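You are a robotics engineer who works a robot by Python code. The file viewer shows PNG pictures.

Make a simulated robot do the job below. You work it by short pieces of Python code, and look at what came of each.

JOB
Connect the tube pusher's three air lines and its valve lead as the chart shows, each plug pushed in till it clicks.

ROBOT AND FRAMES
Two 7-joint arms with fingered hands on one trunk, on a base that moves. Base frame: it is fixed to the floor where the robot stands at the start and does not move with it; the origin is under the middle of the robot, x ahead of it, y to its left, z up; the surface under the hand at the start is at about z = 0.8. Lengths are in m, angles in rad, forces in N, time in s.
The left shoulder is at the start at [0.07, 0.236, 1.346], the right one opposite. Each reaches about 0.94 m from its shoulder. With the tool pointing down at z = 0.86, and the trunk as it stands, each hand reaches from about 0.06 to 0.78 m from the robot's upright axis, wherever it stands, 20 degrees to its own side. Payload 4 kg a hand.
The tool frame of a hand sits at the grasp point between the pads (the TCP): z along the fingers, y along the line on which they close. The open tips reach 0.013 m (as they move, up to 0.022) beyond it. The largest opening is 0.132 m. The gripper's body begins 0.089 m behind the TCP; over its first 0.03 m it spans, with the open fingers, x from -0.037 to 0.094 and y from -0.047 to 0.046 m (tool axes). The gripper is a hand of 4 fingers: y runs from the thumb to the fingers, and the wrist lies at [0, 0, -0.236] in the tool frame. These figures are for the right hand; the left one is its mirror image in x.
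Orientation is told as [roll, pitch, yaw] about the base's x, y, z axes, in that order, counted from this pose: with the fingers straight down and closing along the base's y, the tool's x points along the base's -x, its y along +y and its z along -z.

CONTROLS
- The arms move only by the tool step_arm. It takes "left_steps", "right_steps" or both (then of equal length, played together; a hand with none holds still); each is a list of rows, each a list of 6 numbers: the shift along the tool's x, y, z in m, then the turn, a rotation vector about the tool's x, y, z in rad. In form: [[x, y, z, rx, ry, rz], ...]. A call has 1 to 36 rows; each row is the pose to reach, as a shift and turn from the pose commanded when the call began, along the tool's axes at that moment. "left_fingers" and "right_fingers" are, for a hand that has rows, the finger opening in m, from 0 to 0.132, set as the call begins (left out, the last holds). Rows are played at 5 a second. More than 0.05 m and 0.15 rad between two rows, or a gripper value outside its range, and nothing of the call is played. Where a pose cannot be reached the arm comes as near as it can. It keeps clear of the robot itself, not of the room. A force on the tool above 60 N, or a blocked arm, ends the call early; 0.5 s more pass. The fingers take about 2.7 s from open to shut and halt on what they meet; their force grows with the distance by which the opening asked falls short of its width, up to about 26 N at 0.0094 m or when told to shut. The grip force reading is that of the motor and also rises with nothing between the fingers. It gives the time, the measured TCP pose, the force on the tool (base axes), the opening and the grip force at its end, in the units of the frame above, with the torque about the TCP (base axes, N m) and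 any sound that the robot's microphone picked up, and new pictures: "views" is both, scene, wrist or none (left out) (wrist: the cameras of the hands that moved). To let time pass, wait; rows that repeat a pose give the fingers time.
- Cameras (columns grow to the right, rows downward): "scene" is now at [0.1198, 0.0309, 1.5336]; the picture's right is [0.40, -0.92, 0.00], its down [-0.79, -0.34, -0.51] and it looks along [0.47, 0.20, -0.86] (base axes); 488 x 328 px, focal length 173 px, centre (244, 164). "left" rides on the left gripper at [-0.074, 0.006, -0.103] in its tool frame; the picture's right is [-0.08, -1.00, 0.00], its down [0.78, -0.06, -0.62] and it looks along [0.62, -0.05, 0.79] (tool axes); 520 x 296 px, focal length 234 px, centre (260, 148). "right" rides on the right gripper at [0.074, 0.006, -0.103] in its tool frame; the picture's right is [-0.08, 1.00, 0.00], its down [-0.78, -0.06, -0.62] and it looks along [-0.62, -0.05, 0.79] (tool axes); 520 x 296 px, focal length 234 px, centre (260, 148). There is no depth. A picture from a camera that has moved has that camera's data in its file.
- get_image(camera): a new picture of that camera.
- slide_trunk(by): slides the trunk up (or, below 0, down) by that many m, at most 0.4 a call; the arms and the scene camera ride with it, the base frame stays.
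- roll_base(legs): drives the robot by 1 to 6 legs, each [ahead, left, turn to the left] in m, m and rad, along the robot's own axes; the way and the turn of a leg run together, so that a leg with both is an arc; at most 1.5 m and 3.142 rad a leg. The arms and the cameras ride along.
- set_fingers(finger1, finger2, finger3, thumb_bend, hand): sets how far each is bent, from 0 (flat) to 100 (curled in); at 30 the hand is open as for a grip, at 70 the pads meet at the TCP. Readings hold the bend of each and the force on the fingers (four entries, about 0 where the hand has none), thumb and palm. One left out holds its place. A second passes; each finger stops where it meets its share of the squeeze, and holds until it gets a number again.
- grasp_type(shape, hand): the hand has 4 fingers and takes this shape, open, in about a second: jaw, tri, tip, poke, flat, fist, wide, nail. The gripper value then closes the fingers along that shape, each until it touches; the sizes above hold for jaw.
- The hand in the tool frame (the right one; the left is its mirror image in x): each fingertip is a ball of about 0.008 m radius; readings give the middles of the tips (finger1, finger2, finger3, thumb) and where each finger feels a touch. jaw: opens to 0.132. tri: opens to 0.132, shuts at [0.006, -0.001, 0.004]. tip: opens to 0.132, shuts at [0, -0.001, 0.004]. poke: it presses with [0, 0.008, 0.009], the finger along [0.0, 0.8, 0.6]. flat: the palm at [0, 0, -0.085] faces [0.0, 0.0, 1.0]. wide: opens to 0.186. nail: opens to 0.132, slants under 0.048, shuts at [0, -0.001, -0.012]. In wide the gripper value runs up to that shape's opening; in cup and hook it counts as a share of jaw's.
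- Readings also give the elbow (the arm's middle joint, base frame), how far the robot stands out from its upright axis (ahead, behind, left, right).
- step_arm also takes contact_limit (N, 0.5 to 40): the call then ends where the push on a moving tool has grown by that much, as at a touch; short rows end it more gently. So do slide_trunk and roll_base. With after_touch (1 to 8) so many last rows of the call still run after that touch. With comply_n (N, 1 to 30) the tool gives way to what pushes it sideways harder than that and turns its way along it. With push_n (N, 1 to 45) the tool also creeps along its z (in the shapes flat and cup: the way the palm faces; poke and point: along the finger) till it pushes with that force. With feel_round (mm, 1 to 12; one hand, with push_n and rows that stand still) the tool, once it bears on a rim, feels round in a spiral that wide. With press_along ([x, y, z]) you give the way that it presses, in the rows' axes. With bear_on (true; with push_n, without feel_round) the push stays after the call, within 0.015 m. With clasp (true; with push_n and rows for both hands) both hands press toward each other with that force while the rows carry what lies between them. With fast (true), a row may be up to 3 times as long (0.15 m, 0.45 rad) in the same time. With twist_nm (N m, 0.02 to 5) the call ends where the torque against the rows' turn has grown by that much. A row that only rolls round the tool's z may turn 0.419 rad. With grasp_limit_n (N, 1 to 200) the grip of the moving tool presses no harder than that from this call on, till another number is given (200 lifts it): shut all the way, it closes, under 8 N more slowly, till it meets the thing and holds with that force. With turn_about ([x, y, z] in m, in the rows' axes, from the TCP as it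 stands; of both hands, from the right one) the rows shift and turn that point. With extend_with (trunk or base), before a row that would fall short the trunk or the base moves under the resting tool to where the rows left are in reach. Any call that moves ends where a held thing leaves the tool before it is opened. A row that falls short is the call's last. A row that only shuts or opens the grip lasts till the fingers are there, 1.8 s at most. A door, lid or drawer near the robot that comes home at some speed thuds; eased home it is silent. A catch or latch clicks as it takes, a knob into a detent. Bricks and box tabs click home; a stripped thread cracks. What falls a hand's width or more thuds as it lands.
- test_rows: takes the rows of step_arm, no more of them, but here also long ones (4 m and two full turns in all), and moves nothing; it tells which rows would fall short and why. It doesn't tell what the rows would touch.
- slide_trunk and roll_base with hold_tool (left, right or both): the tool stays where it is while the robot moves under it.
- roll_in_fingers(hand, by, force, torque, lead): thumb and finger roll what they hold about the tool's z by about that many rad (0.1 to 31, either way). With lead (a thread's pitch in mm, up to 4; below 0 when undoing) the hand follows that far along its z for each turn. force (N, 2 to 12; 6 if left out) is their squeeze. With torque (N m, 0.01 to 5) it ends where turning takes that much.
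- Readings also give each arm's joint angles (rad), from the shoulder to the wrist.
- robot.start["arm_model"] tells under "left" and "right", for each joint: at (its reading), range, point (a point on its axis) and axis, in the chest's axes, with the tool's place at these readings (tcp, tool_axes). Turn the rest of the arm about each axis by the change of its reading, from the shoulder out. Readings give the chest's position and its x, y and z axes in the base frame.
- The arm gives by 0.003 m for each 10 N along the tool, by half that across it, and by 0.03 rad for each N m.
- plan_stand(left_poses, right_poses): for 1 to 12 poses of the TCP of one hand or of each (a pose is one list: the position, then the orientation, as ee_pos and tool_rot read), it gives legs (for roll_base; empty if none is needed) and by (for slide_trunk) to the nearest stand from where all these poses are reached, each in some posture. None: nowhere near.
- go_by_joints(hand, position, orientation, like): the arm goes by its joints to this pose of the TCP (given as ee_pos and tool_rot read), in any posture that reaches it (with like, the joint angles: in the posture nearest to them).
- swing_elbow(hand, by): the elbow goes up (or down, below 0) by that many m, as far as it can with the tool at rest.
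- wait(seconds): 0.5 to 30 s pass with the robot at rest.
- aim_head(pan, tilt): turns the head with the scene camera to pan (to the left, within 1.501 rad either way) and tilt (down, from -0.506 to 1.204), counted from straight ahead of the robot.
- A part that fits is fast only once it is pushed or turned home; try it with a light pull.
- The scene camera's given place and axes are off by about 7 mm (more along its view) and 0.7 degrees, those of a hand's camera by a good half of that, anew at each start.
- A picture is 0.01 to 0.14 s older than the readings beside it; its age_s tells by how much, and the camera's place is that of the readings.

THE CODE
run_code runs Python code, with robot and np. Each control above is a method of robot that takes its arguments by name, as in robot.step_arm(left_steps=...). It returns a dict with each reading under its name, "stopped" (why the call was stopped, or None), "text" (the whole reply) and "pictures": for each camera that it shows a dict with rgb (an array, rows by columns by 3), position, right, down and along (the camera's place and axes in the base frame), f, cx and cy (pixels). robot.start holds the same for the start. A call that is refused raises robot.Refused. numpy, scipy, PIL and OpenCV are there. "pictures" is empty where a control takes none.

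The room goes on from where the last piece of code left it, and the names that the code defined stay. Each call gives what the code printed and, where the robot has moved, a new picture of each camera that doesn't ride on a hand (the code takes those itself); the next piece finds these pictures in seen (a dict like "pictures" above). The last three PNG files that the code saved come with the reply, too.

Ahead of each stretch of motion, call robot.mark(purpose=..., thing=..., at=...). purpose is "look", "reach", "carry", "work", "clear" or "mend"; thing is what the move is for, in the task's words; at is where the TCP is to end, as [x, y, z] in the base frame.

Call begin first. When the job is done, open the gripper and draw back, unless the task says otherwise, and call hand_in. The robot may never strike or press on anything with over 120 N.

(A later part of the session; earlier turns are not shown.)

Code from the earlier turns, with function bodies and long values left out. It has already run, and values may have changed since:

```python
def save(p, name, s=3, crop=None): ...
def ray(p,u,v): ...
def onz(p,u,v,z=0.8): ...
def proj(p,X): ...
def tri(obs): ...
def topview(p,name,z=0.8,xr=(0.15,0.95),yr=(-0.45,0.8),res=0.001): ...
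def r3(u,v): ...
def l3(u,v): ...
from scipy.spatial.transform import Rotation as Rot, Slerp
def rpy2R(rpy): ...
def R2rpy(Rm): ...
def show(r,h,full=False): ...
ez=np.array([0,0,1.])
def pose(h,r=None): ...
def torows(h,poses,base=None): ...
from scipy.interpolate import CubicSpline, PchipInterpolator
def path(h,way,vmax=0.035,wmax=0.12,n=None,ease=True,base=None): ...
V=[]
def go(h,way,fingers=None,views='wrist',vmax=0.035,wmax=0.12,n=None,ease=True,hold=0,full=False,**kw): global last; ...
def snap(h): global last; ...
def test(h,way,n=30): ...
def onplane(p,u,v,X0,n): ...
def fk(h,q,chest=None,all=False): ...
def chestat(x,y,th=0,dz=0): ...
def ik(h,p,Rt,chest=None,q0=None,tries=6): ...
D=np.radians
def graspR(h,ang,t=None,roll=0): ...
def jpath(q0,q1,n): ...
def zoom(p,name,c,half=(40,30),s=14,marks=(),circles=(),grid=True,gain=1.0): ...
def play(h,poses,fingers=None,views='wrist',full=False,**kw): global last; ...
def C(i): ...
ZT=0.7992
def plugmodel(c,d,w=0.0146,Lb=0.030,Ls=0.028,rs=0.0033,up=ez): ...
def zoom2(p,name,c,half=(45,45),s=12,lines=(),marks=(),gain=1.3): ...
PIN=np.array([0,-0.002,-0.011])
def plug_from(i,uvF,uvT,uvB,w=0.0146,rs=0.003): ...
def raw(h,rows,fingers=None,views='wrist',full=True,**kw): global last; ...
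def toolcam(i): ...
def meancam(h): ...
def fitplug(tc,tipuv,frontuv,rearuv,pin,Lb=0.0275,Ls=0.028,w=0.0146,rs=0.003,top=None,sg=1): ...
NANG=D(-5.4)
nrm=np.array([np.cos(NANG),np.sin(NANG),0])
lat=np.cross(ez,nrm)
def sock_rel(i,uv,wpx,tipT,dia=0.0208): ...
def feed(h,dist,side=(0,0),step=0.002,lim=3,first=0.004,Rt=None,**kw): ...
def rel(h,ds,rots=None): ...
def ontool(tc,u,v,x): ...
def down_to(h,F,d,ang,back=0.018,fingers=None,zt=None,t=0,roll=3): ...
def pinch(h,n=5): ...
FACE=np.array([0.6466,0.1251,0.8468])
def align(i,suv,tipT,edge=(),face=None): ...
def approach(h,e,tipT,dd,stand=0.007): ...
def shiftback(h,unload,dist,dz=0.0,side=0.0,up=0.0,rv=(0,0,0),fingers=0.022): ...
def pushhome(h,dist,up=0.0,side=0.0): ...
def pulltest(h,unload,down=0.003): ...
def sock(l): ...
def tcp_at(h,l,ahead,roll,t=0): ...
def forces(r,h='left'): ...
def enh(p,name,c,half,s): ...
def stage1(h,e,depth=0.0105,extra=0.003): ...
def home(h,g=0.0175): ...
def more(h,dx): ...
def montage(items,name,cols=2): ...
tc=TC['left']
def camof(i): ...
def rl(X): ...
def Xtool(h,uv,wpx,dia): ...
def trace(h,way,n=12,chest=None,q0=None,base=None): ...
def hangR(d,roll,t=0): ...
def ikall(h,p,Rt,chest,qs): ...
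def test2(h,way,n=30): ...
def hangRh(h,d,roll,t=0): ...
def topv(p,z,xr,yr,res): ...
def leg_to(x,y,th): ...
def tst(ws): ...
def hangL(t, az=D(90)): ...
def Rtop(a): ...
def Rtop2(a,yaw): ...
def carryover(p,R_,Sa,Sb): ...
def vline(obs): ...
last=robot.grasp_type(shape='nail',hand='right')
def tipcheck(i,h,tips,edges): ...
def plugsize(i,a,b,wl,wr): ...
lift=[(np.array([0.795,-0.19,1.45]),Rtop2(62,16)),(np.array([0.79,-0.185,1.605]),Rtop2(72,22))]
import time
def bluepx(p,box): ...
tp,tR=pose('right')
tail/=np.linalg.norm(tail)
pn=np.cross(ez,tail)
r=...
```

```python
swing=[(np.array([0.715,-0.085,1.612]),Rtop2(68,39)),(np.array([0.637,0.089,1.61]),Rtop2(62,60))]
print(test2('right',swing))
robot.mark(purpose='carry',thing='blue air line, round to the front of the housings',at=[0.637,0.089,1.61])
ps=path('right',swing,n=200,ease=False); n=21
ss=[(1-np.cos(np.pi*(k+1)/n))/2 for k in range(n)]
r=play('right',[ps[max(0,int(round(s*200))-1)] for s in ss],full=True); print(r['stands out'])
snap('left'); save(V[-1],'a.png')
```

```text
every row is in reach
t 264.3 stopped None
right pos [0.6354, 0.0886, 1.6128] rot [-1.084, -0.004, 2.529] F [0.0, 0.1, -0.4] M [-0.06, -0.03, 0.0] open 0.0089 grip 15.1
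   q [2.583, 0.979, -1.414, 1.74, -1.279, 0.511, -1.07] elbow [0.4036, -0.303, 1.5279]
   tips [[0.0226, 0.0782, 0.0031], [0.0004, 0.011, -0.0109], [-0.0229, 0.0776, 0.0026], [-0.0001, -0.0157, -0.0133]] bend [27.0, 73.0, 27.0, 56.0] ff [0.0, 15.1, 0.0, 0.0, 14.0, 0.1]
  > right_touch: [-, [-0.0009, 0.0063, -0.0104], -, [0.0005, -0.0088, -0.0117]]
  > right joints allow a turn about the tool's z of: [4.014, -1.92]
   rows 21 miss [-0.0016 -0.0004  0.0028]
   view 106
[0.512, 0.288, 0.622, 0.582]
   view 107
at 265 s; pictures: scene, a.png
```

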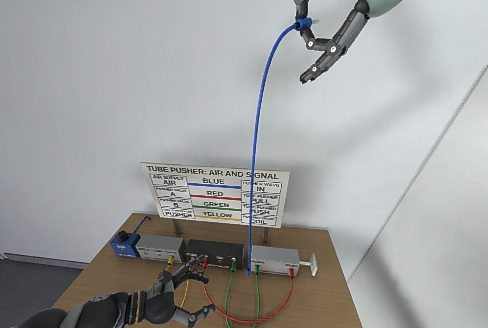

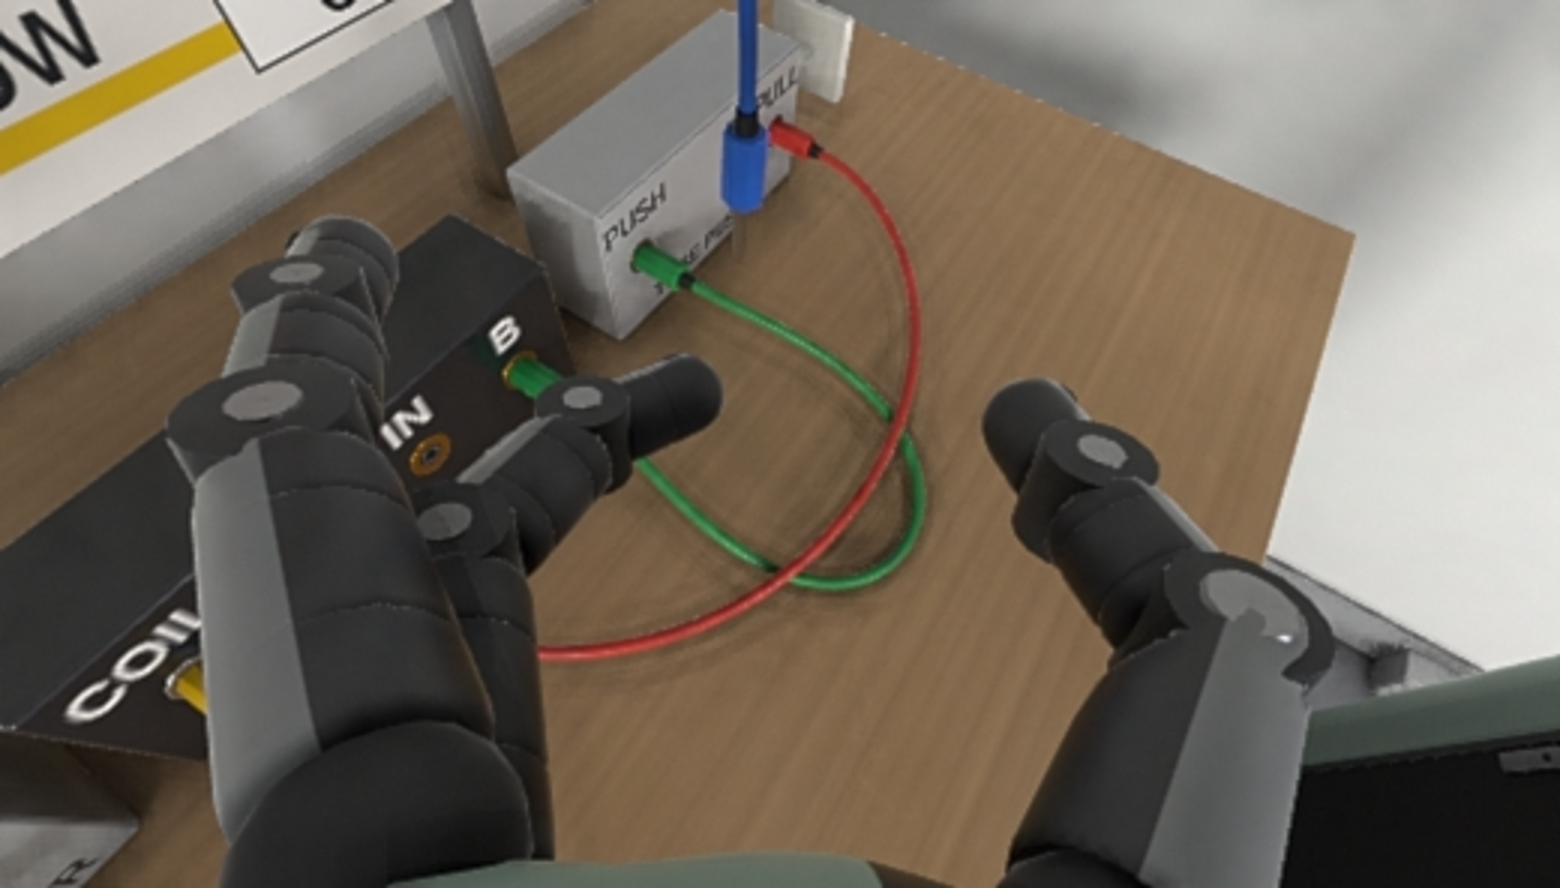

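```python
def body(p,box=(190,10,320,110)):
    im=np.asarray(p['rgb']).astype(float); x0,y0,x1,y1=box; s=im[y0:y1,x0:x1]; m=((s[...,2]-s[...,0])>40)&((s[...,2]-s[...,1])>15)
    w=m.sum(1); rows=np.nonzero(w>=0.75*w.max())[0]; mm=m[rows]; ys,xs=np.nonzero(mm)
    return np.array([xs.mean()+x0+0.5,rows[ys].mean()+y0+0.5,w[rows].mean()])
def watch(n=10,box=(190,10,320,110)):
    out=[]
    for k in range(n):
        r=robot.get_image(camera='left'); out.append(body(r['pictures']['left'],box))
    out=np.array(out); print('u',out[:,0].round(1)); print('v',out[:,1].round(1)); print('mean',out.mean(0).round(1),'half range',((out.max(0)-out.min(0))/2).round(1)); return out
o=watch(12)
```

```text
u [244.  243.9 243.9 243.9 243.9 243.9 244.  244.  244.  244.  244.  244. ]
v [49.8 49.8 49.8 49.8 49.8 49.8 49.8 49.8 49.8 49.8 49.8 49.8]
mean [244.   49.8  13.8] half range [0.  0.  0.1]
at 265 s; pictures: none, as the robot has not moved
```

```python
def sample(n=4):
    global last
    out=[]
    for k in range(n):
        last=robot.wait(seconds=0.5); r=robot.get_image(camera='left'); b=body(r['pictures']['left']); out.append(b); print(last['time'],b.round(1))
    return np.array(out)
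last=robot.wait(seconds=15)
o=sample(4)
```

```text
280.6 [243.8  50.5  14. ]
281.1 [243.8  50.5  14. ]
281.6 [243.7  50.5  14.1]
282.1 [243.8  50.4  13.9]
at 282 s; pictures: scene
```

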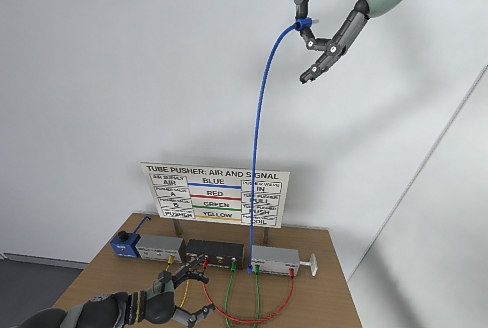

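```python
snap('left'); iL=len(V)-1; snap('scene'); iS=len(V)-1
zoom(V[iL],'a.png',(244,55),(25,35),14,gain=1.3); zoom(V[iS],'b.png',(251,268),(14,14),30,gain=1.2)
```

```text
view 108
   view 109
a.png origin 219 20 scale 14
b.png origin 237 254 scale 30
at 282 s; pictures: a.png, b.png
```

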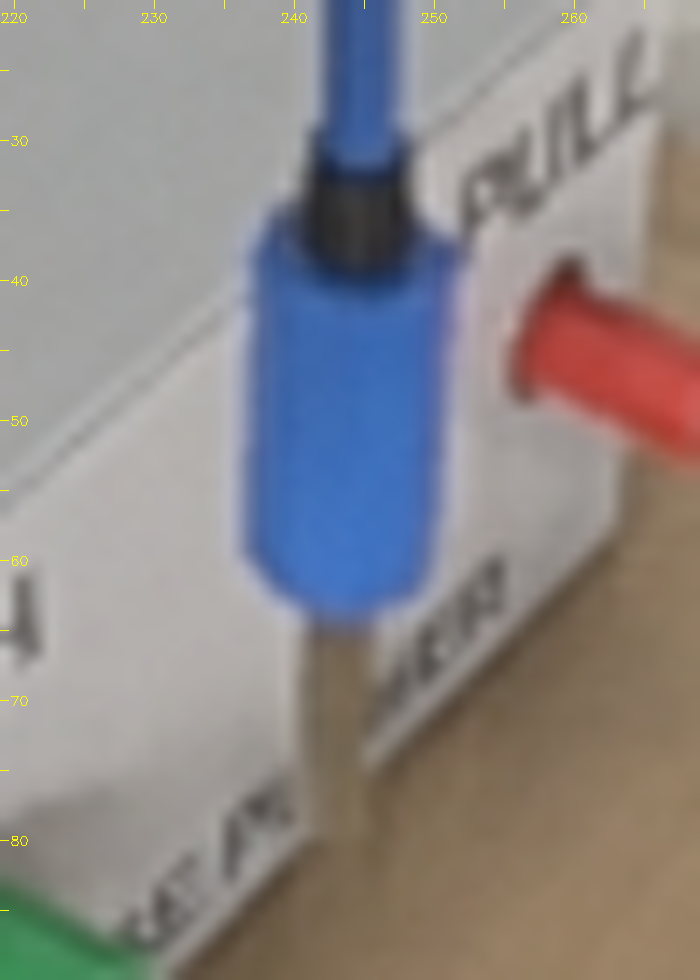

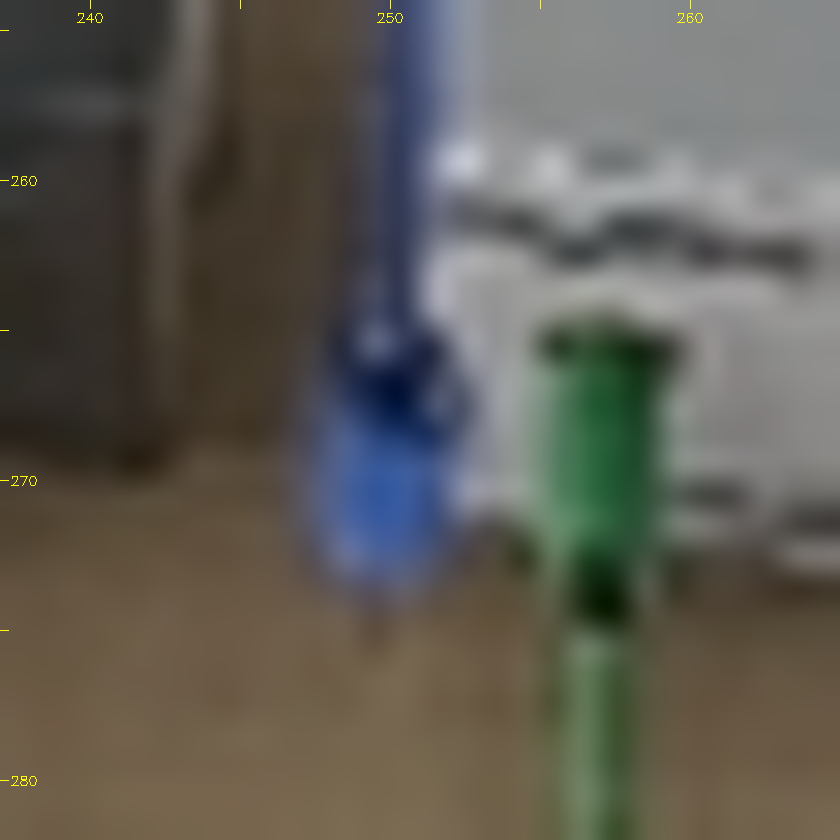

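```python
X,res=tri([(camof(iL),244,49.5),(C(iS),249.8,269.5)]); print(X,res)
tp,tR=pose('left'); print('by width',tp+tR@Xtool('left',(244,49.5),14.6,0.0152))
PH=X+ez*0.005
Rh=hangL(D(20),D(117)); g=PH-Rh@PIN
way=[(g-Rh[:,2]*0.045,Rh)]
print(g,test2('left',way+[(g,Rh)]))
print(rl(onplane(C(iS),123.5,249.5,FACE,nrm)))
zoom(V[iS],'a.png',(128,243),(25,22),18,gain=1.2)
```

```text
[0.5715 0.1508 0.9637] [array([-0.9, -0.7]), array([0. , 0.4])]
by width [0.5632 0.1638 0.9745]
[0.578  0.1425 0.9649] every row is in reach
[0.     0.5725 0.8593]
a.png origin 103 221 scale 18
at 282 s; pictures: scene, a.png
```

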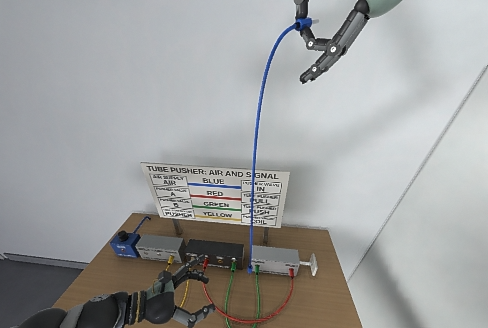

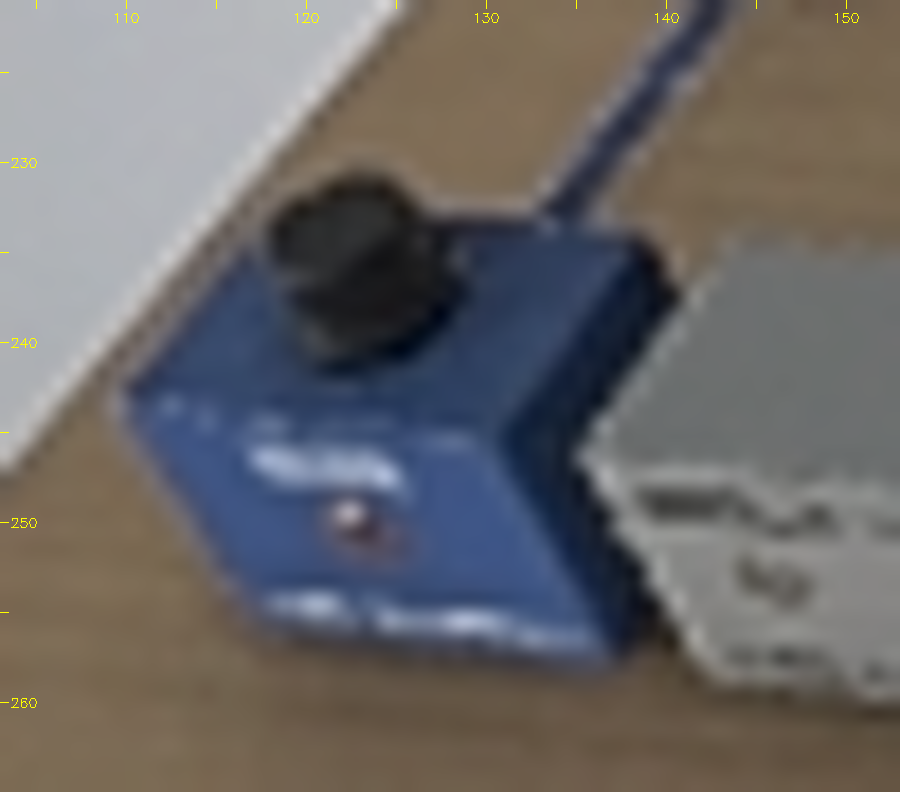

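```python
PH=np.array([0.568,0.156,0.973]); g=PH-Rh@PIN
robot.mark(purpose='reach',thing='blue air line, hanging plug',at=[float(x) for x in g])
r=go('left',[(g-Rh[:,2]*0.045,Rh)],fingers=0.032,vmax=0.02,full=True)
save(V[-1],'a.png'); zoom(V[-1],'b.png',(262,120),(40,40),11,gain=1.3)
```

```text
t 284.8 stopped None
left pos [0.5555, 0.1875, 0.9865] rot [-0.005, -1.222, -1.094] F [-0.2, -0.6, 0.5] M [0.02, -0.02, 0.0] open 0.0325 grip 0.0
   q [0.414, 0.75, -0.958, 2.039, -0.503, -0.082, 2.304] elbow [0.2087, 0.6382, 1.097]
   tips [[-0.0235, 0.1033, -0.0116], [0.0, 0.0245, -0.0115], [0.0227, 0.1023, -0.0106], [0.0005, -0.0256, -0.0114]] bend [1.0, 65.0, 1.0, 50.0] ff [0.0, 0.0, 0.0, 0.0, 0.0, 0.1]
  > right_touch: [-, [-0.0011, 0.0062, -0.0098], -, [0.0002, -0.0088, -0.0118]]
  > left joints allow a turn about the tool's z of: [5.585, -0.873]
   rows 9 miss [0.0002 0.0021 0.0019]
   view 110
b.png origin 222 80 scale 11
at 285 s; pictures: scene, a.png, b.png
```

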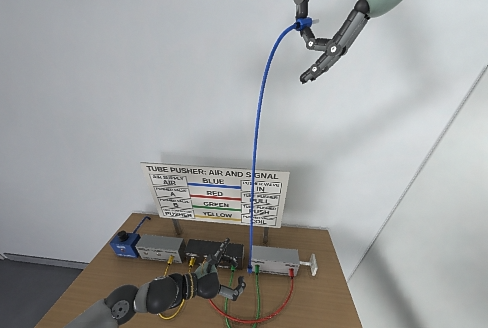

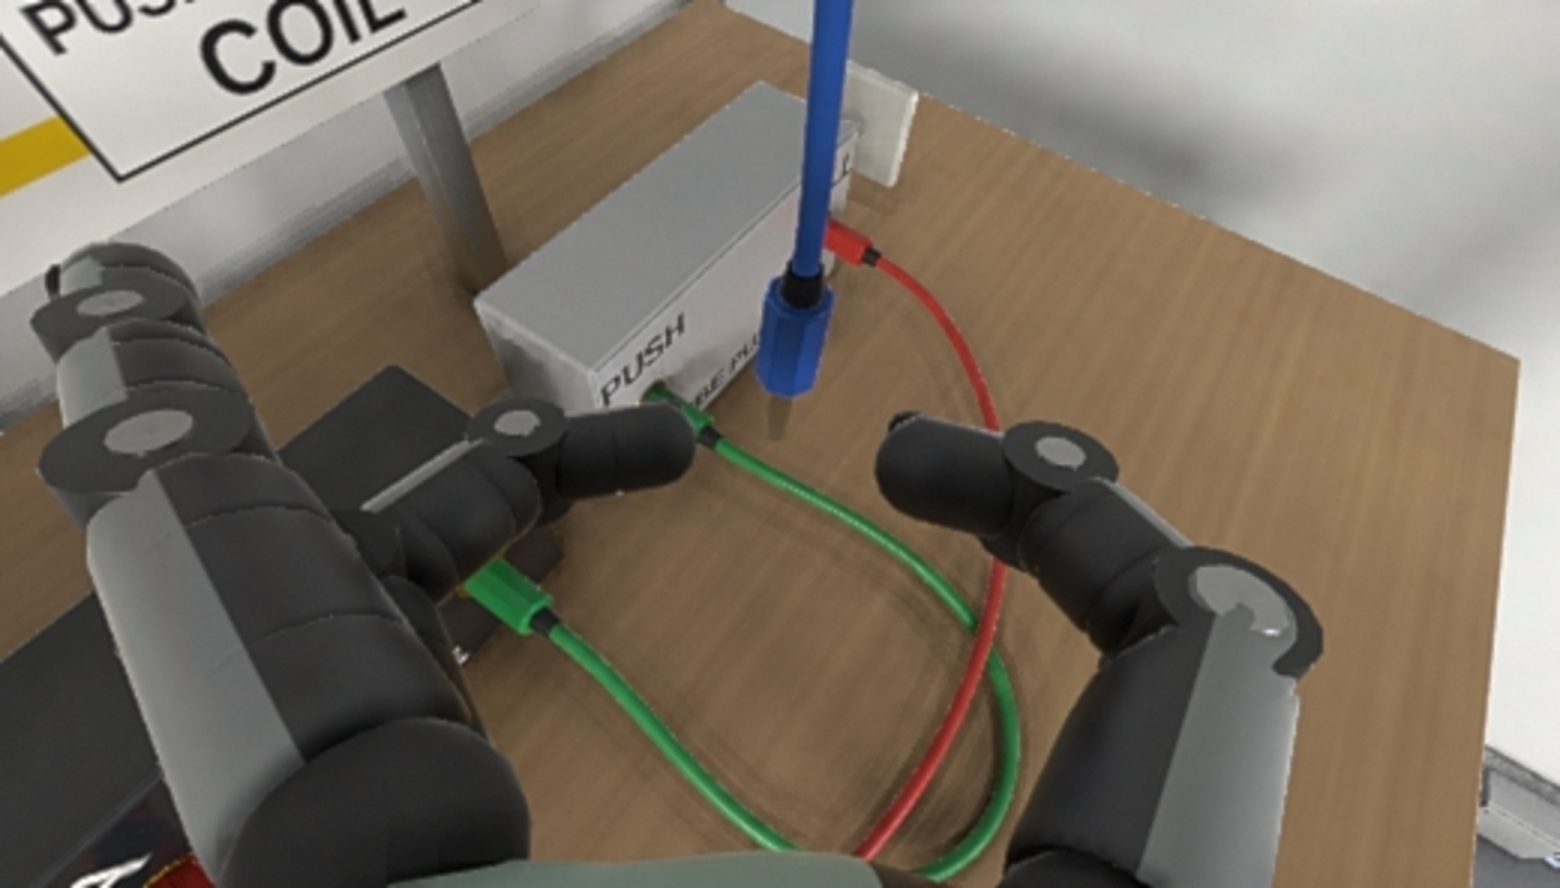

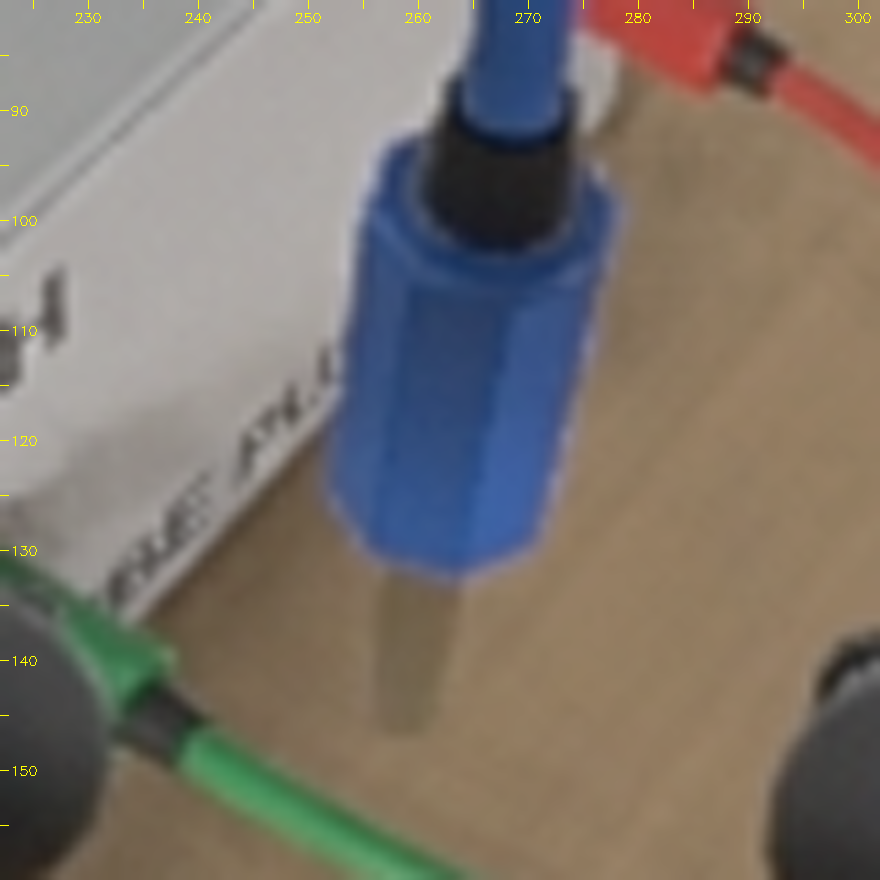

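```python
tp,tR=pose('left')
Bb,res=tri([(camof(108),244.4,37.6),(camof(110),266.6,97.5)]); print('rear',Bb,tR.T@(Bb-tp),res)
Tt,res=tri([(camof(108),242.8,79),(camof(110),258.8,145)]); print('tip',Tt,tR.T@(Tt-tp),res)
print('by width',Xtool('left',(266.6,97.5),23.2,0.0154))
print(tR.T@(-ez))
```

```text
rear [0.5712 0.1491 0.9764] [-0.0046 -0.0034  0.0423] [array([-0.3,  0.1]), array([ 0.5, -0.2])]
tip [0.5704 0.1537 0.9218] [ 0.0482 -0.002   0.0568] [array([-0.3,  0.1]), array([ 0.4, -0.1])]
by width [-0.0077 -0.0027  0.0355]
[0.9398 0.0017 0.3418]
at 285 s; pictures: none, as the robot has not moved
```

```python
PH=tp+tR@np.array([0.0005,-0.0027,0.0397]); Rh=hangL(D(20),D(108.5)); g=PH-Rh@np.array([0,-0.0012,-0.012])
r=go('left',[(g-Rh[:,2]*0.022,Rh),(g,Rh)],fingers=0.027,vmax=0.012,wmax=0.07,full=True)
zoom(V[-1],'b.png',(262,155),(40,40),11,gain=1.3)
```

```text
t 286.6 stopped None
left pos [0.5754, 0.1432, 0.967] rot [0.003, -1.221, -1.254] F [0.8, 0.3, 1.2] M [0.0, -0.02, 0.03] open 0.0266 grip 0.1
   q [0.545, 0.599, -1.04, 1.838, -0.606, 0.028, 2.244] elbow [0.2622, 0.6066, 1.0871]
   tips [[-0.0235, 0.1033, -0.0116], [-0.0002, 0.0208, -0.0114], [0.0234, 0.102, -0.0117], [-0.0002, -0.0224, -0.0124]] bend [1.0, 67.0, 1.0, 50.0] ff [0.0, 0.0, 0.1, 0.0, 0.1, 0.1]
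  > right_touch: [-, [-0.0013, 0.0063, -0.0094], -, [0.0006, -0.0095, -0.0117]]
  > left joints allow a turn about the tool's z of: [5.76, -1.047]
   rows 7 miss [ 0.0007  0.0003 -0.0014]
   view 111
b.png origin 222 115 scale 11
at 287 s; pictures: scene, b.png
```

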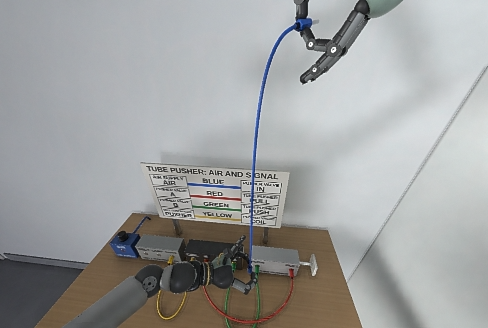

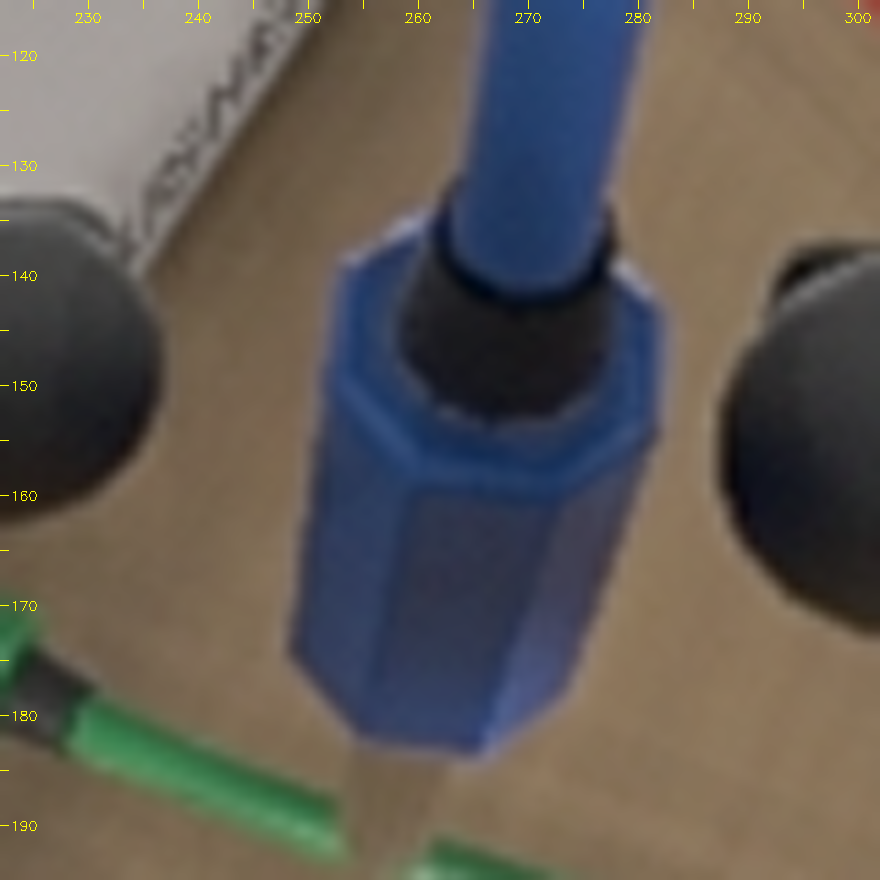

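```python
print(Xtool('left',(267.5,145.5),31.0,0.0147)); tp,tR=pose('left'); X,res=tri([(camof(110),266.6,97.5),(camof(111),267.5,145.5)]); print(tR.T@(X-tp),res)
r=raw('left',[[-0.0005,-0.0007,-0.002,0,0,0]]+[[-0.0008,-0.001,-0.003,0,0,0]]*4,fingers=0.0,grasp_limit_n=6)
zoom(V[-1],'b.png',(262,155),(40,40),11,gain=1.3)
```

```text
[-0.0095 -0.0017 -0.0193]
[-0.0117 -0.0019 -0.0217] [array([-0.8,  0.3]), array([ 1. , -0.5])]
t 288.1 stopped None
left pos [0.5724, 0.146, 0.9674] rot [0.003, -1.221, -1.254] F [0.4, 0.1, -0.7] M [0.01, -0.02, 0.0] open 0.0126 grip 6.1
   q [0.541, 0.606, -1.037, 1.848, -0.606, 0.028, 2.248] elbow [0.2571, 0.6054, 1.0878]
   tips [[-0.0232, 0.0961, -0.0076], [0.0003, 0.0116, -0.0117], [0.0227, 0.0953, -0.0062], [0.0001, -0.0168, -0.0135]] bend [8.0, 73.0, 8.0, 55.0] ff [0.0, 3.9, 0.1, 0.1, 3.9, 0.0]
  > left_touch: [-, [0.0003, 0.0057, -0.0125], -, [0.0, -0.0085, -0.0123]]
  > right_touch: [-, [-0.0009, 0.0066, -0.0096], -, [-0.0001, -0.0093, -0.0121]]
  > left joints allow a turn about the tool's z of: [5.76, -0.873]
   view 112
b.png origin 222 115 scale 11
at 288 s; pictures: scene, b.png
```

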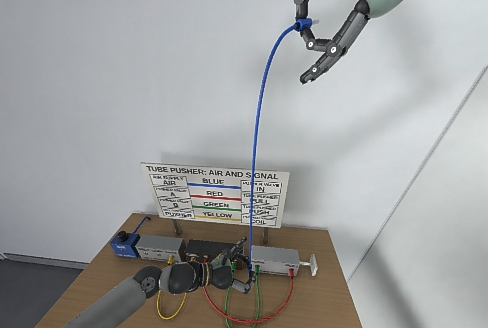

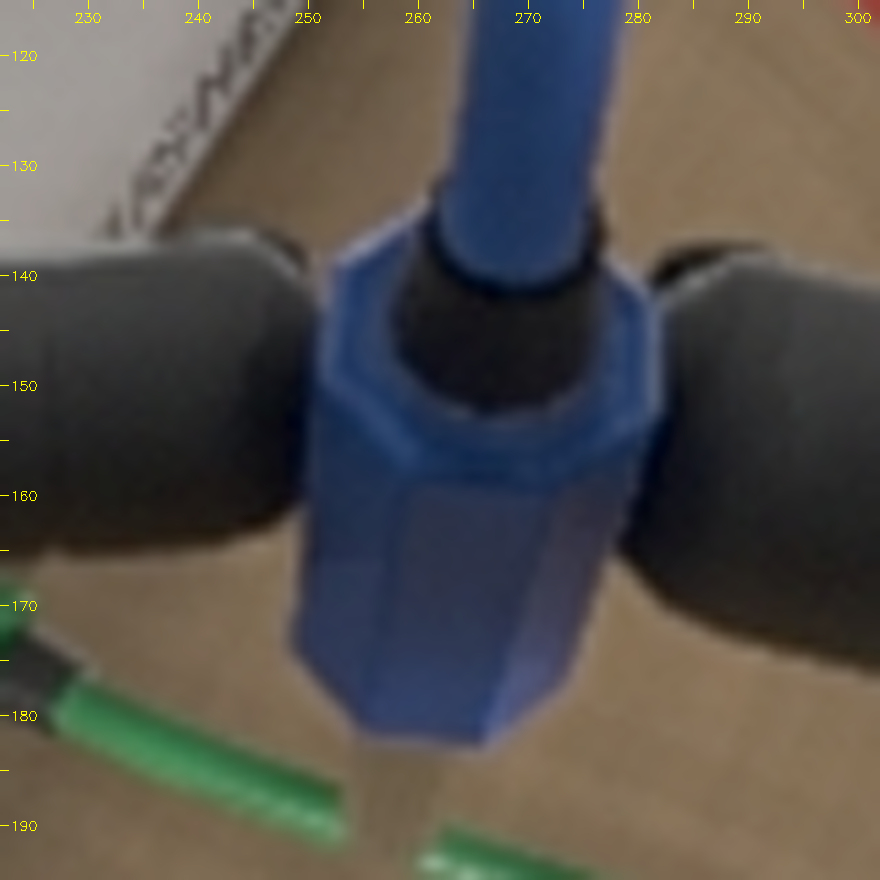

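```python
tipA=np.array([0.046,-0.001,0.002]); RA=graspR('left',NANG,D(20),D(-5))
SAIR=FACE+lat*0.578; SAIR[2]=0.851
gA=SAIR-nrm*0.045-RA@tipA; print(gA)
def timed(h,keys,n):
    # keys: (fraction,p,R); smooth in time
    W=[(0.0,*pose(h))]+keys; s=np.array([w[0] for w in W])
    pi=PchipInterpolator(s,np.array([w[1] for w in W])); sl=Slerp(s,Rot.from_matrix(np.array([w[2] for w in W])))
    w=np.ones(n); w[0]=0.4; w[1]=0.8; w[-1]=0.3; w[-2]=0.65; ss=np.clip(np.cumsum(w)/w.sum(),0,1)
    return [(pi(x),sl(x).as_matrix()) for x in ss]
pl,Rl=pose('left')
keysL=[(0.14,pl+[-0.02,0.05,0.012],hangL(D(32),D(105))),(0.42,np.array([0.48,0.39,0.96]),graspR('left',D(92),D(-8),0)),(0.72,np.array([0.50,0.62,0.905]),graspR('left',D(40),D(18),D(-4))),(1.0,gA,RA)]
Rset=graspR('right',D(90),0,D(3))
keysR=[(0.2,np.array([0.60,0.085,1.47]),Rtop2(50,48)),(0.55,np.array([0.50,0.10,1.17]),Rtop2(18,20)),(0.85,np.array([0.405,0.165,0.90]),Rset),(1.0,np.array([0.39,0.18,0.825]),Rset)]
n=36; PL=timed('left',keysL,n); PR=timed('right',keysR,n)
rowsL,rowsR=torows('left',PL),torows('right',PR)
def steps(rows):
    a=np.array([[0]*6]+rows); Rs=Rot.from_rotvec(a[:,3:]); return np.linalg.norm(np.diff(a[:,:3],axis=0),axis=1).max().round(3),(Rs[:-1].inv()*Rs[1:]).magnitude().max().round(3)
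print(steps(rowsL),steps(rowsR))
print([round(float(np.linalg.norm(a[0]-b[0])),2) for a,b in zip(PL,PR)])
print(robot.test_rows(left_steps=rowsL,right_steps=rowsR)['text'][:700])
```

```text
[0.6123 0.7067 0.8373]
(np.float64(0.026), np.float64(0.097)) (np.float64(0.032), np.float64(0.062))
[0.64, 0.62, 0.6, 0.58, 0.56, 0.54, 0.53, 0.51, 0.5, 0.48, 0.47, 0.47, 0.46, 0.45, 0.45, 0.44, 0.44, 0.45, 0.45, 0.46, 0.47, 0.48, 0.49, 0.49, 0.5, 0.5, 0.5, 0.51, 0.52, 0.53, 0.54, 0.55, 0.56, 0.56, 0.57, 0.57]
right hand would fall short: row 15, 16, 17, 18, 19, 20, 21, 22, 23, 24, 25, 26, 27, 28, 29, 30, 31, 32, 33, 34, 35, 36 (row 15: joint 4, 5 at its end (1 is at the shoulder); short by 0.01 m and 0.017 rad; another posture of the arm reaches the last pose; with extend_with the robot looks for a place from which the rows are in reach)
left fingertips at the last pose, as now bent (base frame): [[0.579, 0.612, 0.846], [0.607, 0.695, 0.851], [0.622, 0.61, 0.862], [0.609, 0.724, 0.849]]
right fingertips at the last pose, as now bent (base frame): [[0.311, 0.152, 0.825], [0.379, 0.175, 0.835], [0.311, 0.198, 0.825], [0.406, 0.175, 0.836]]
at 288 s; pictures: scene
```

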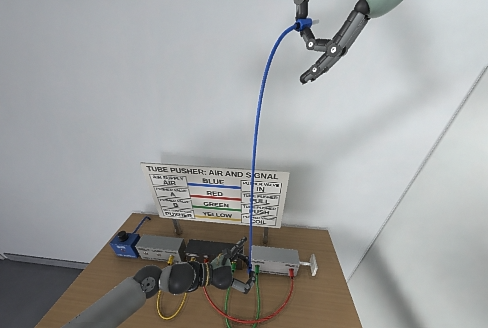

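```python
for k1,k2,k3 in [((0.635,0.085,1.47),(0.60,0.09,1.15),(0.45,0.15,0.91)),((0.65,0.08,1.47),(0.62,0.08,1.15),(0.46,0.14,0.90))]:
  for a1,a2 in ((45,12),(40,5)):
    keysR=[(0.2,np.array(k1),Rtop2(a1,48)),(0.55,np.array(k2),Rtop2(a2,20)),(0.85,np.array(k3),Rset),(1.0,np.array([0.39,0.18,0.825]),Rset)]
    PR=timed('right',keysR,n); rowsR=torows('right',PR)
    print(k2,a1,a2,steps(rowsR),robot.test_rows(left_steps=rowsL,right_steps=rowsR)['text'].split('\n')[0][:250])
```

```text
(0.6, 0.09, 1.15) 45 12 (np.float64(0.031), np.float64(0.063)) every row is in reach
(0.6, 0.09, 1.15) 40 5 (np.float64(0.031), np.float64(0.065)) every row is in reach
(0.62, 0.08, 1.15) 45 12 (np.float64(0.033), np.float64(0.063)) every row is in reach
(0.62, 0.08, 1.15) 40 5 (np.float64(0.033), np.float64(0.065)) every row is in reach
at 288 s; pictures: scene
```

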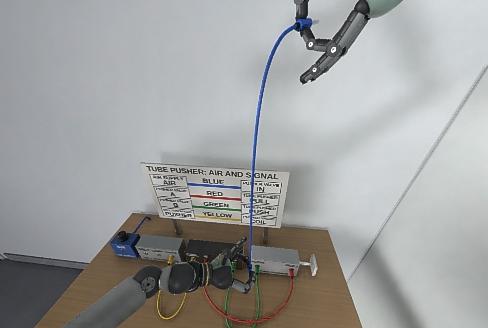

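```python
keysR=[(0.2,np.array([0.635,0.085,1.47]),Rtop2(45,48)),(0.55,np.array([0.60,0.09,1.15]),Rtop2(12,20)),(0.85,np.array([0.45,0.15,0.91]),Rset),(1.0,np.array([0.39,0.18,0.825]),Rset)]
PR=timed('right',keysR,n); rowsR=torows('right',PR)
print([round(float(np.linalg.norm(a[0]-b[0])),2) for a,b in zip(PL,PR)])
robot.mark(purpose='carry',thing='blue air line, one plug to air supply AIR, the other to the table',at=[float(x) for x in gA])
def both(rowsL,rowsR,**kw):
    global last
    r=robot.step_arm(left_steps=rowsL,right_steps=rowsR,views='wrist',**kw); last=r; show(r,'both',True)
    for h in ('left','right'):
        p=r['pictures'][h]; p['tcp']=pose(h); p['h']=h; V.append(p); print('   view',h,len(V)-1)
    return r
r=both(rowsL,rowsR,left_fingers=0.0,grasp_limit_n=15)
save(V[-2],'a.png'); save(V[-1],'b.png')
```

```text
[0.64, 0.63, 0.6, 0.58, 0.56, 0.55, 0.53, 0.52, 0.5, 0.49, 0.48, 0.47, 0.47, 0.46, 0.46, 0.45, 0.45, 0.46, 0.47, 0.48, 0.49, 0.5, 0.5, 0.51, 0.51, 0.51, 0.52, 0.52, 0.52, 0.53, 0.54, 0.55, 0.56, 0.56, 0.57, 0.57]
t 296.5 stopped None
left pos [0.6116, 0.7064, 0.8389] rot [0.09, 0.348, 3.081] F [0.3, -0.2, 0.4] M [0.04, -0.02, 0.02] open 0.0094 grip 15.1
   q [1.381, 1.03, -1.981, 1.319, -0.637, 0.11, 0.058] elbow [0.2628, 0.7159, 1.2891]
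   tips [[-0.0233, 0.0779, 0.0048], [0.0001, 0.0111, -0.0116], [0.0223, 0.078, 0.0046], [0.0, -0.0147, -0.0128]] bend [26.0, 73.0, 26.0, 56.0] ff [0.0, 13.5, 0.0, 0.0, 13.6, 0.0]
right pos [0.3891, 0.1766, 0.8234] rot [0.048, 0.001, 1.578] F [0.6, 0.4, -0.6] M [0.01, -0.02, 0.02] open 0.0088 grip 15.0
   q [1.463, 0.108, -2.229, 2.079, -0.988, -0.367, 0.522] elbow [0.5759, 0.0006, 1.2814]
   tips [[0.0226, 0.0782, 0.0031], [0.0004, 0.011, -0.0109], [-0.0229, 0.0776, 0.0026], [-0.0001, -0.0157, -0.0133]] bend [26.0, 73.0, 26.0, 56.0] ff [0.0, 13.6, 0.0, 0.0, 13.5, 0.0]
  > left_touch: [-, [-0.0003, 0.0064, -0.0122], -, [0.0, -0.0089, -0.0129]]
  > right_touch: [-, [-0.0004, 0.0065, -0.0104], -, [0.0, -0.009, -0.0117]]
  > left joints allow a turn about the tool's z of: [3.316, -3.316]
  > right joints allow a turn about the tool's z of: [2.618, -3.665]
   view left 113
   view right 114
at 297 s; pictures: scene, a.png, b.png
```

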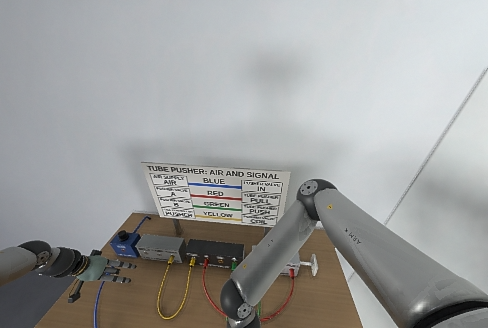

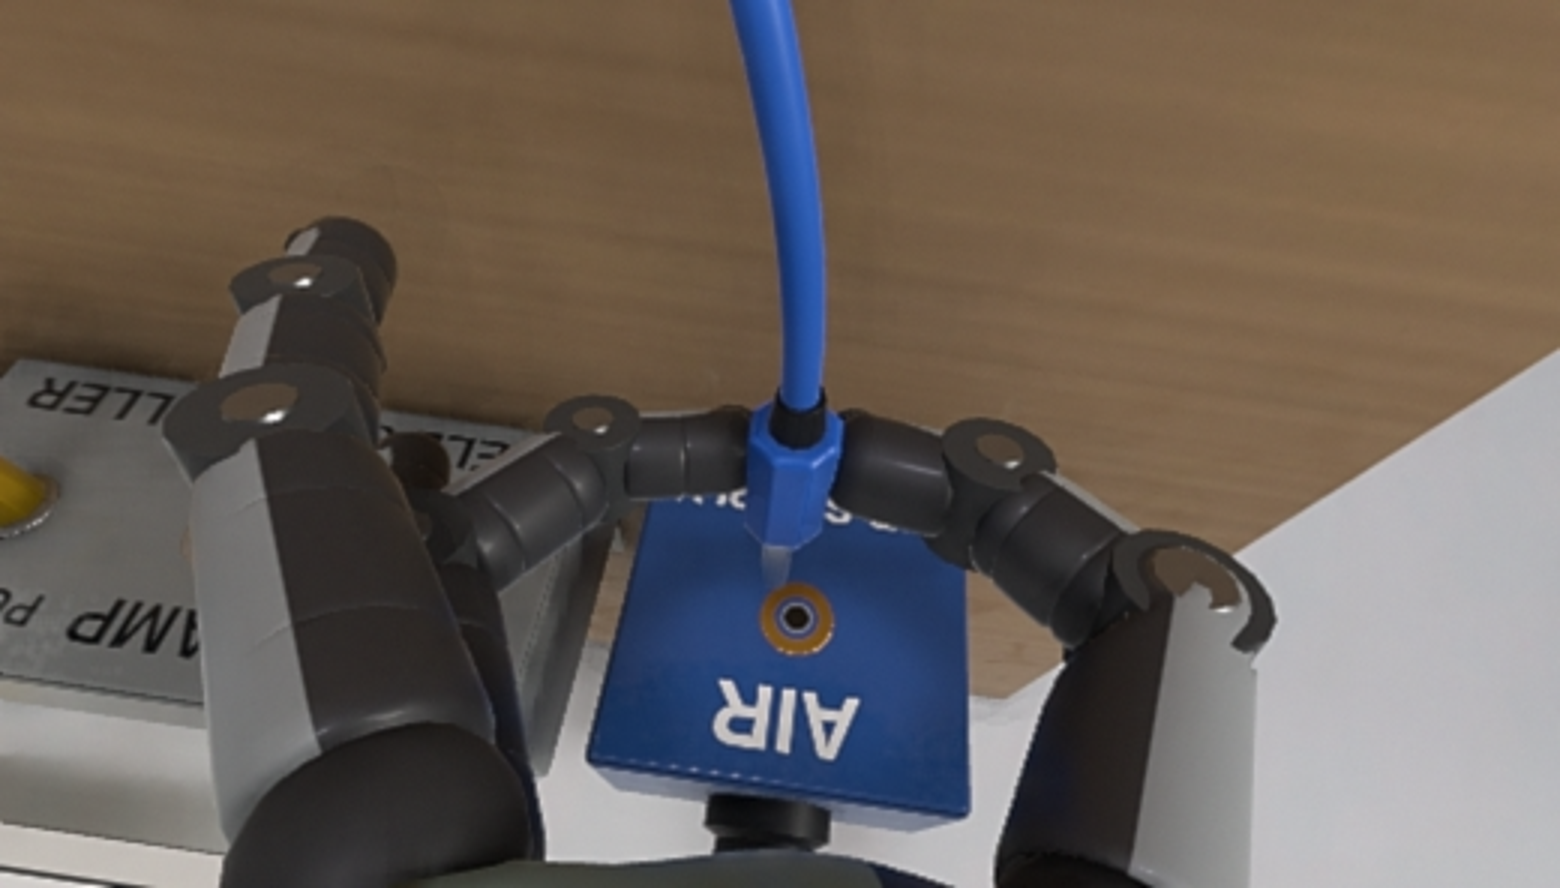

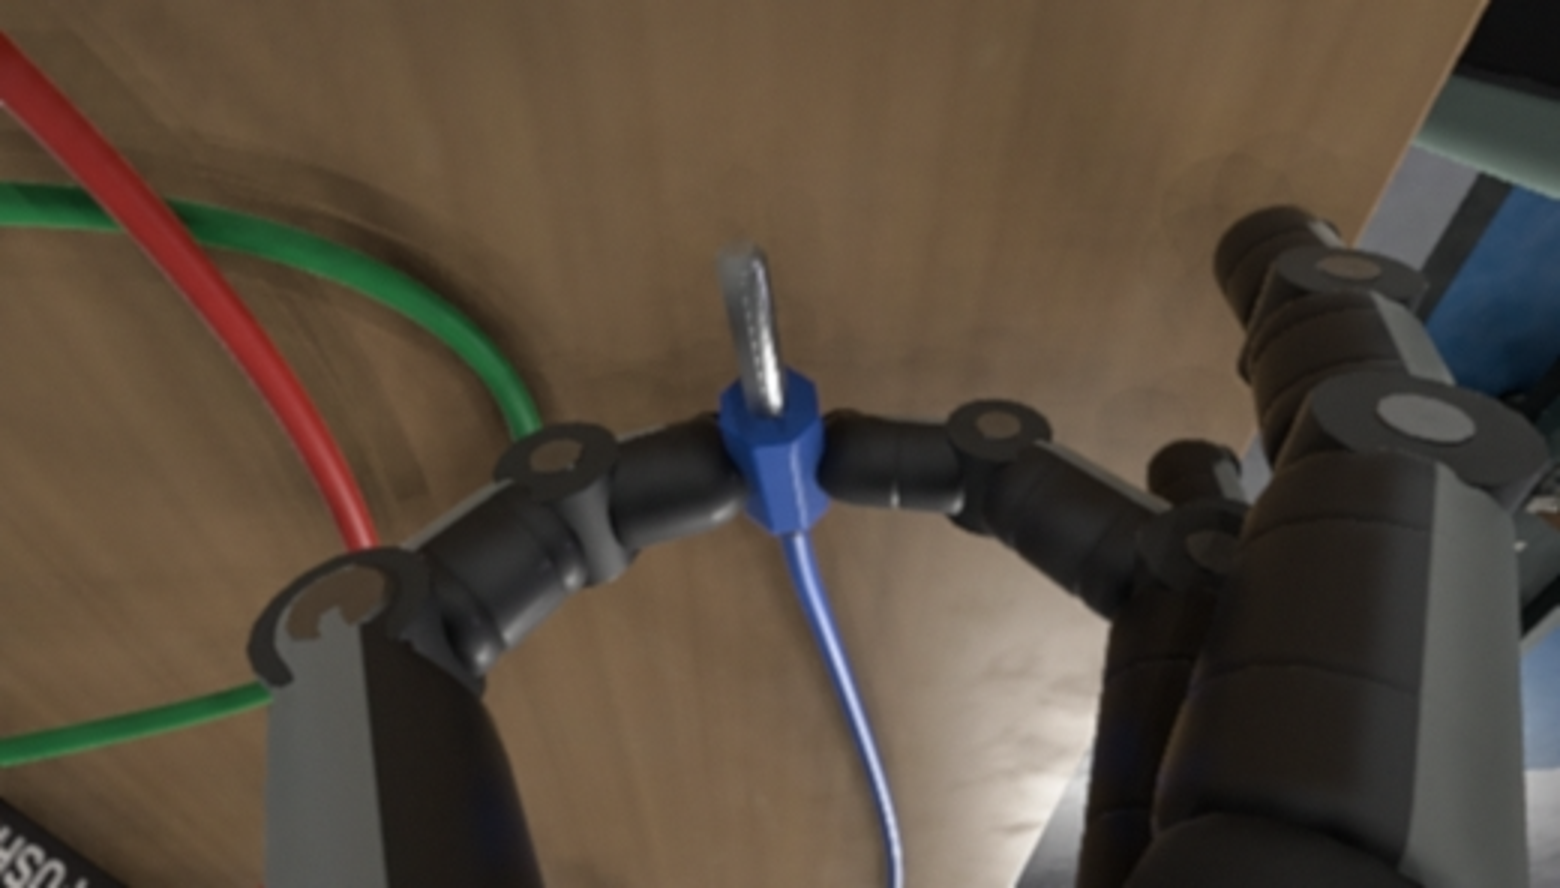

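```python
zoom(V[113],'a.png',(262,182),(40,42),11,gain=1.4); zoom(V[113],'b.png',(215,205),(70,70),6,gain=1.5)
```

```text
a.png origin 222 140 scale 11
b.png origin 145 135 scale 6
at 297 s; pictures: a.png, b.png
```

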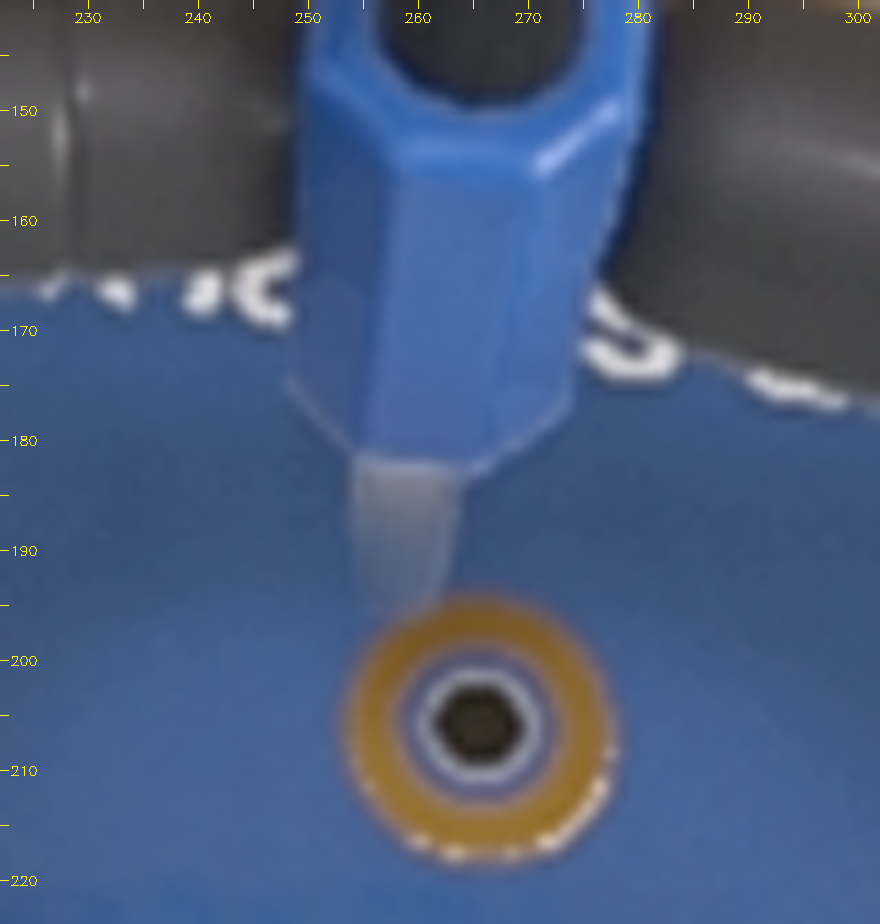

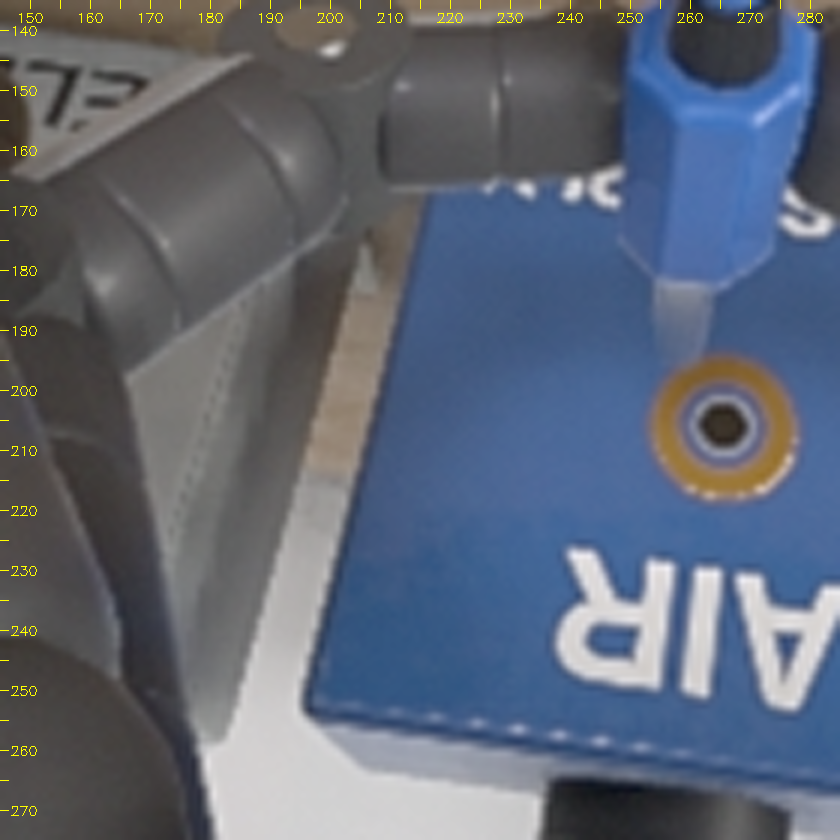

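```python
cc,dd,tipT=fitplug(tc,(257.7,196.5),(259.8,182.3),(264.3,156.0),(0,-0.0015,-0.0145),top=0.0073,Lb=0.0265)
print('rear by width',Xtool('left',(265.3,143),31.3,0.0147))
X,e=sock_rel(113,(265.7,206.2),25.0,tipT,0.0211); print(rl(X))
tp,tR=pose('left'); db=tR@dd; print('plug dir: yaw',np.degrees(np.arctan2(db@lat,db@nrm)),'pitch',np.degrees(np.arcsin(db[2])))
c=camof(113)
for uv in [(8,120),(50,125),(150,140)]: print('ctrl foot',rl(onz(c,*uv,ZT)))
for nm,uv in [('ctrl left edge',(186,186)),('ctrl left edge',(174,226)),('air right edge',(216,168)),('air top right',(196,253)),('air top left',(323,270)),('pusher sock',(3,168))]: print(nm,rl(onplane(c,*uv,X+nrm*0.001,nrm)))
print('air foot',rl(onz(c,216,166,ZT)))
```

```text
front [ 0.0166 -0.0005 -0.0097] pitch up -15.9 yaw -0.5 tip [ 0.0435 -0.0007 -0.002 ] res [-0.4 -0.2  0.9  0.4 -0.4 -0.2  0.6  0.1]
rear by width [-0.011  -0.0005 -0.0194]
socket [0.6964 0.7098 0.8497] from tip: ahead 0.0439 left 0.0091 up -0.0059
[-0.0055  0.5868  0.8497]
plug dir: yaw 1.0230566292174283 pitch 4.066577545633438
ctrl foot [-0.0045  0.3331  0.7992]
ctrl foot [-0.0058  0.3743  0.7992]
ctrl foot [-0.003   0.4693  0.7992]
ctrl left edge [-0.0045  0.5164  0.841 ]
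ctrl left edge [-0.0045  0.5164  0.875 ]
air right edge [-0.0045  0.5381  0.8201]
air top right [-0.0045  0.5383  0.8921]
air top left [-0.0045  0.6346  0.8922]
pusher sock [-0.0045  0.3614  0.8468]
air foot [0.0337 0.5305 0.7992]
at 297 s; pictures: none, as the robot has not moved
```

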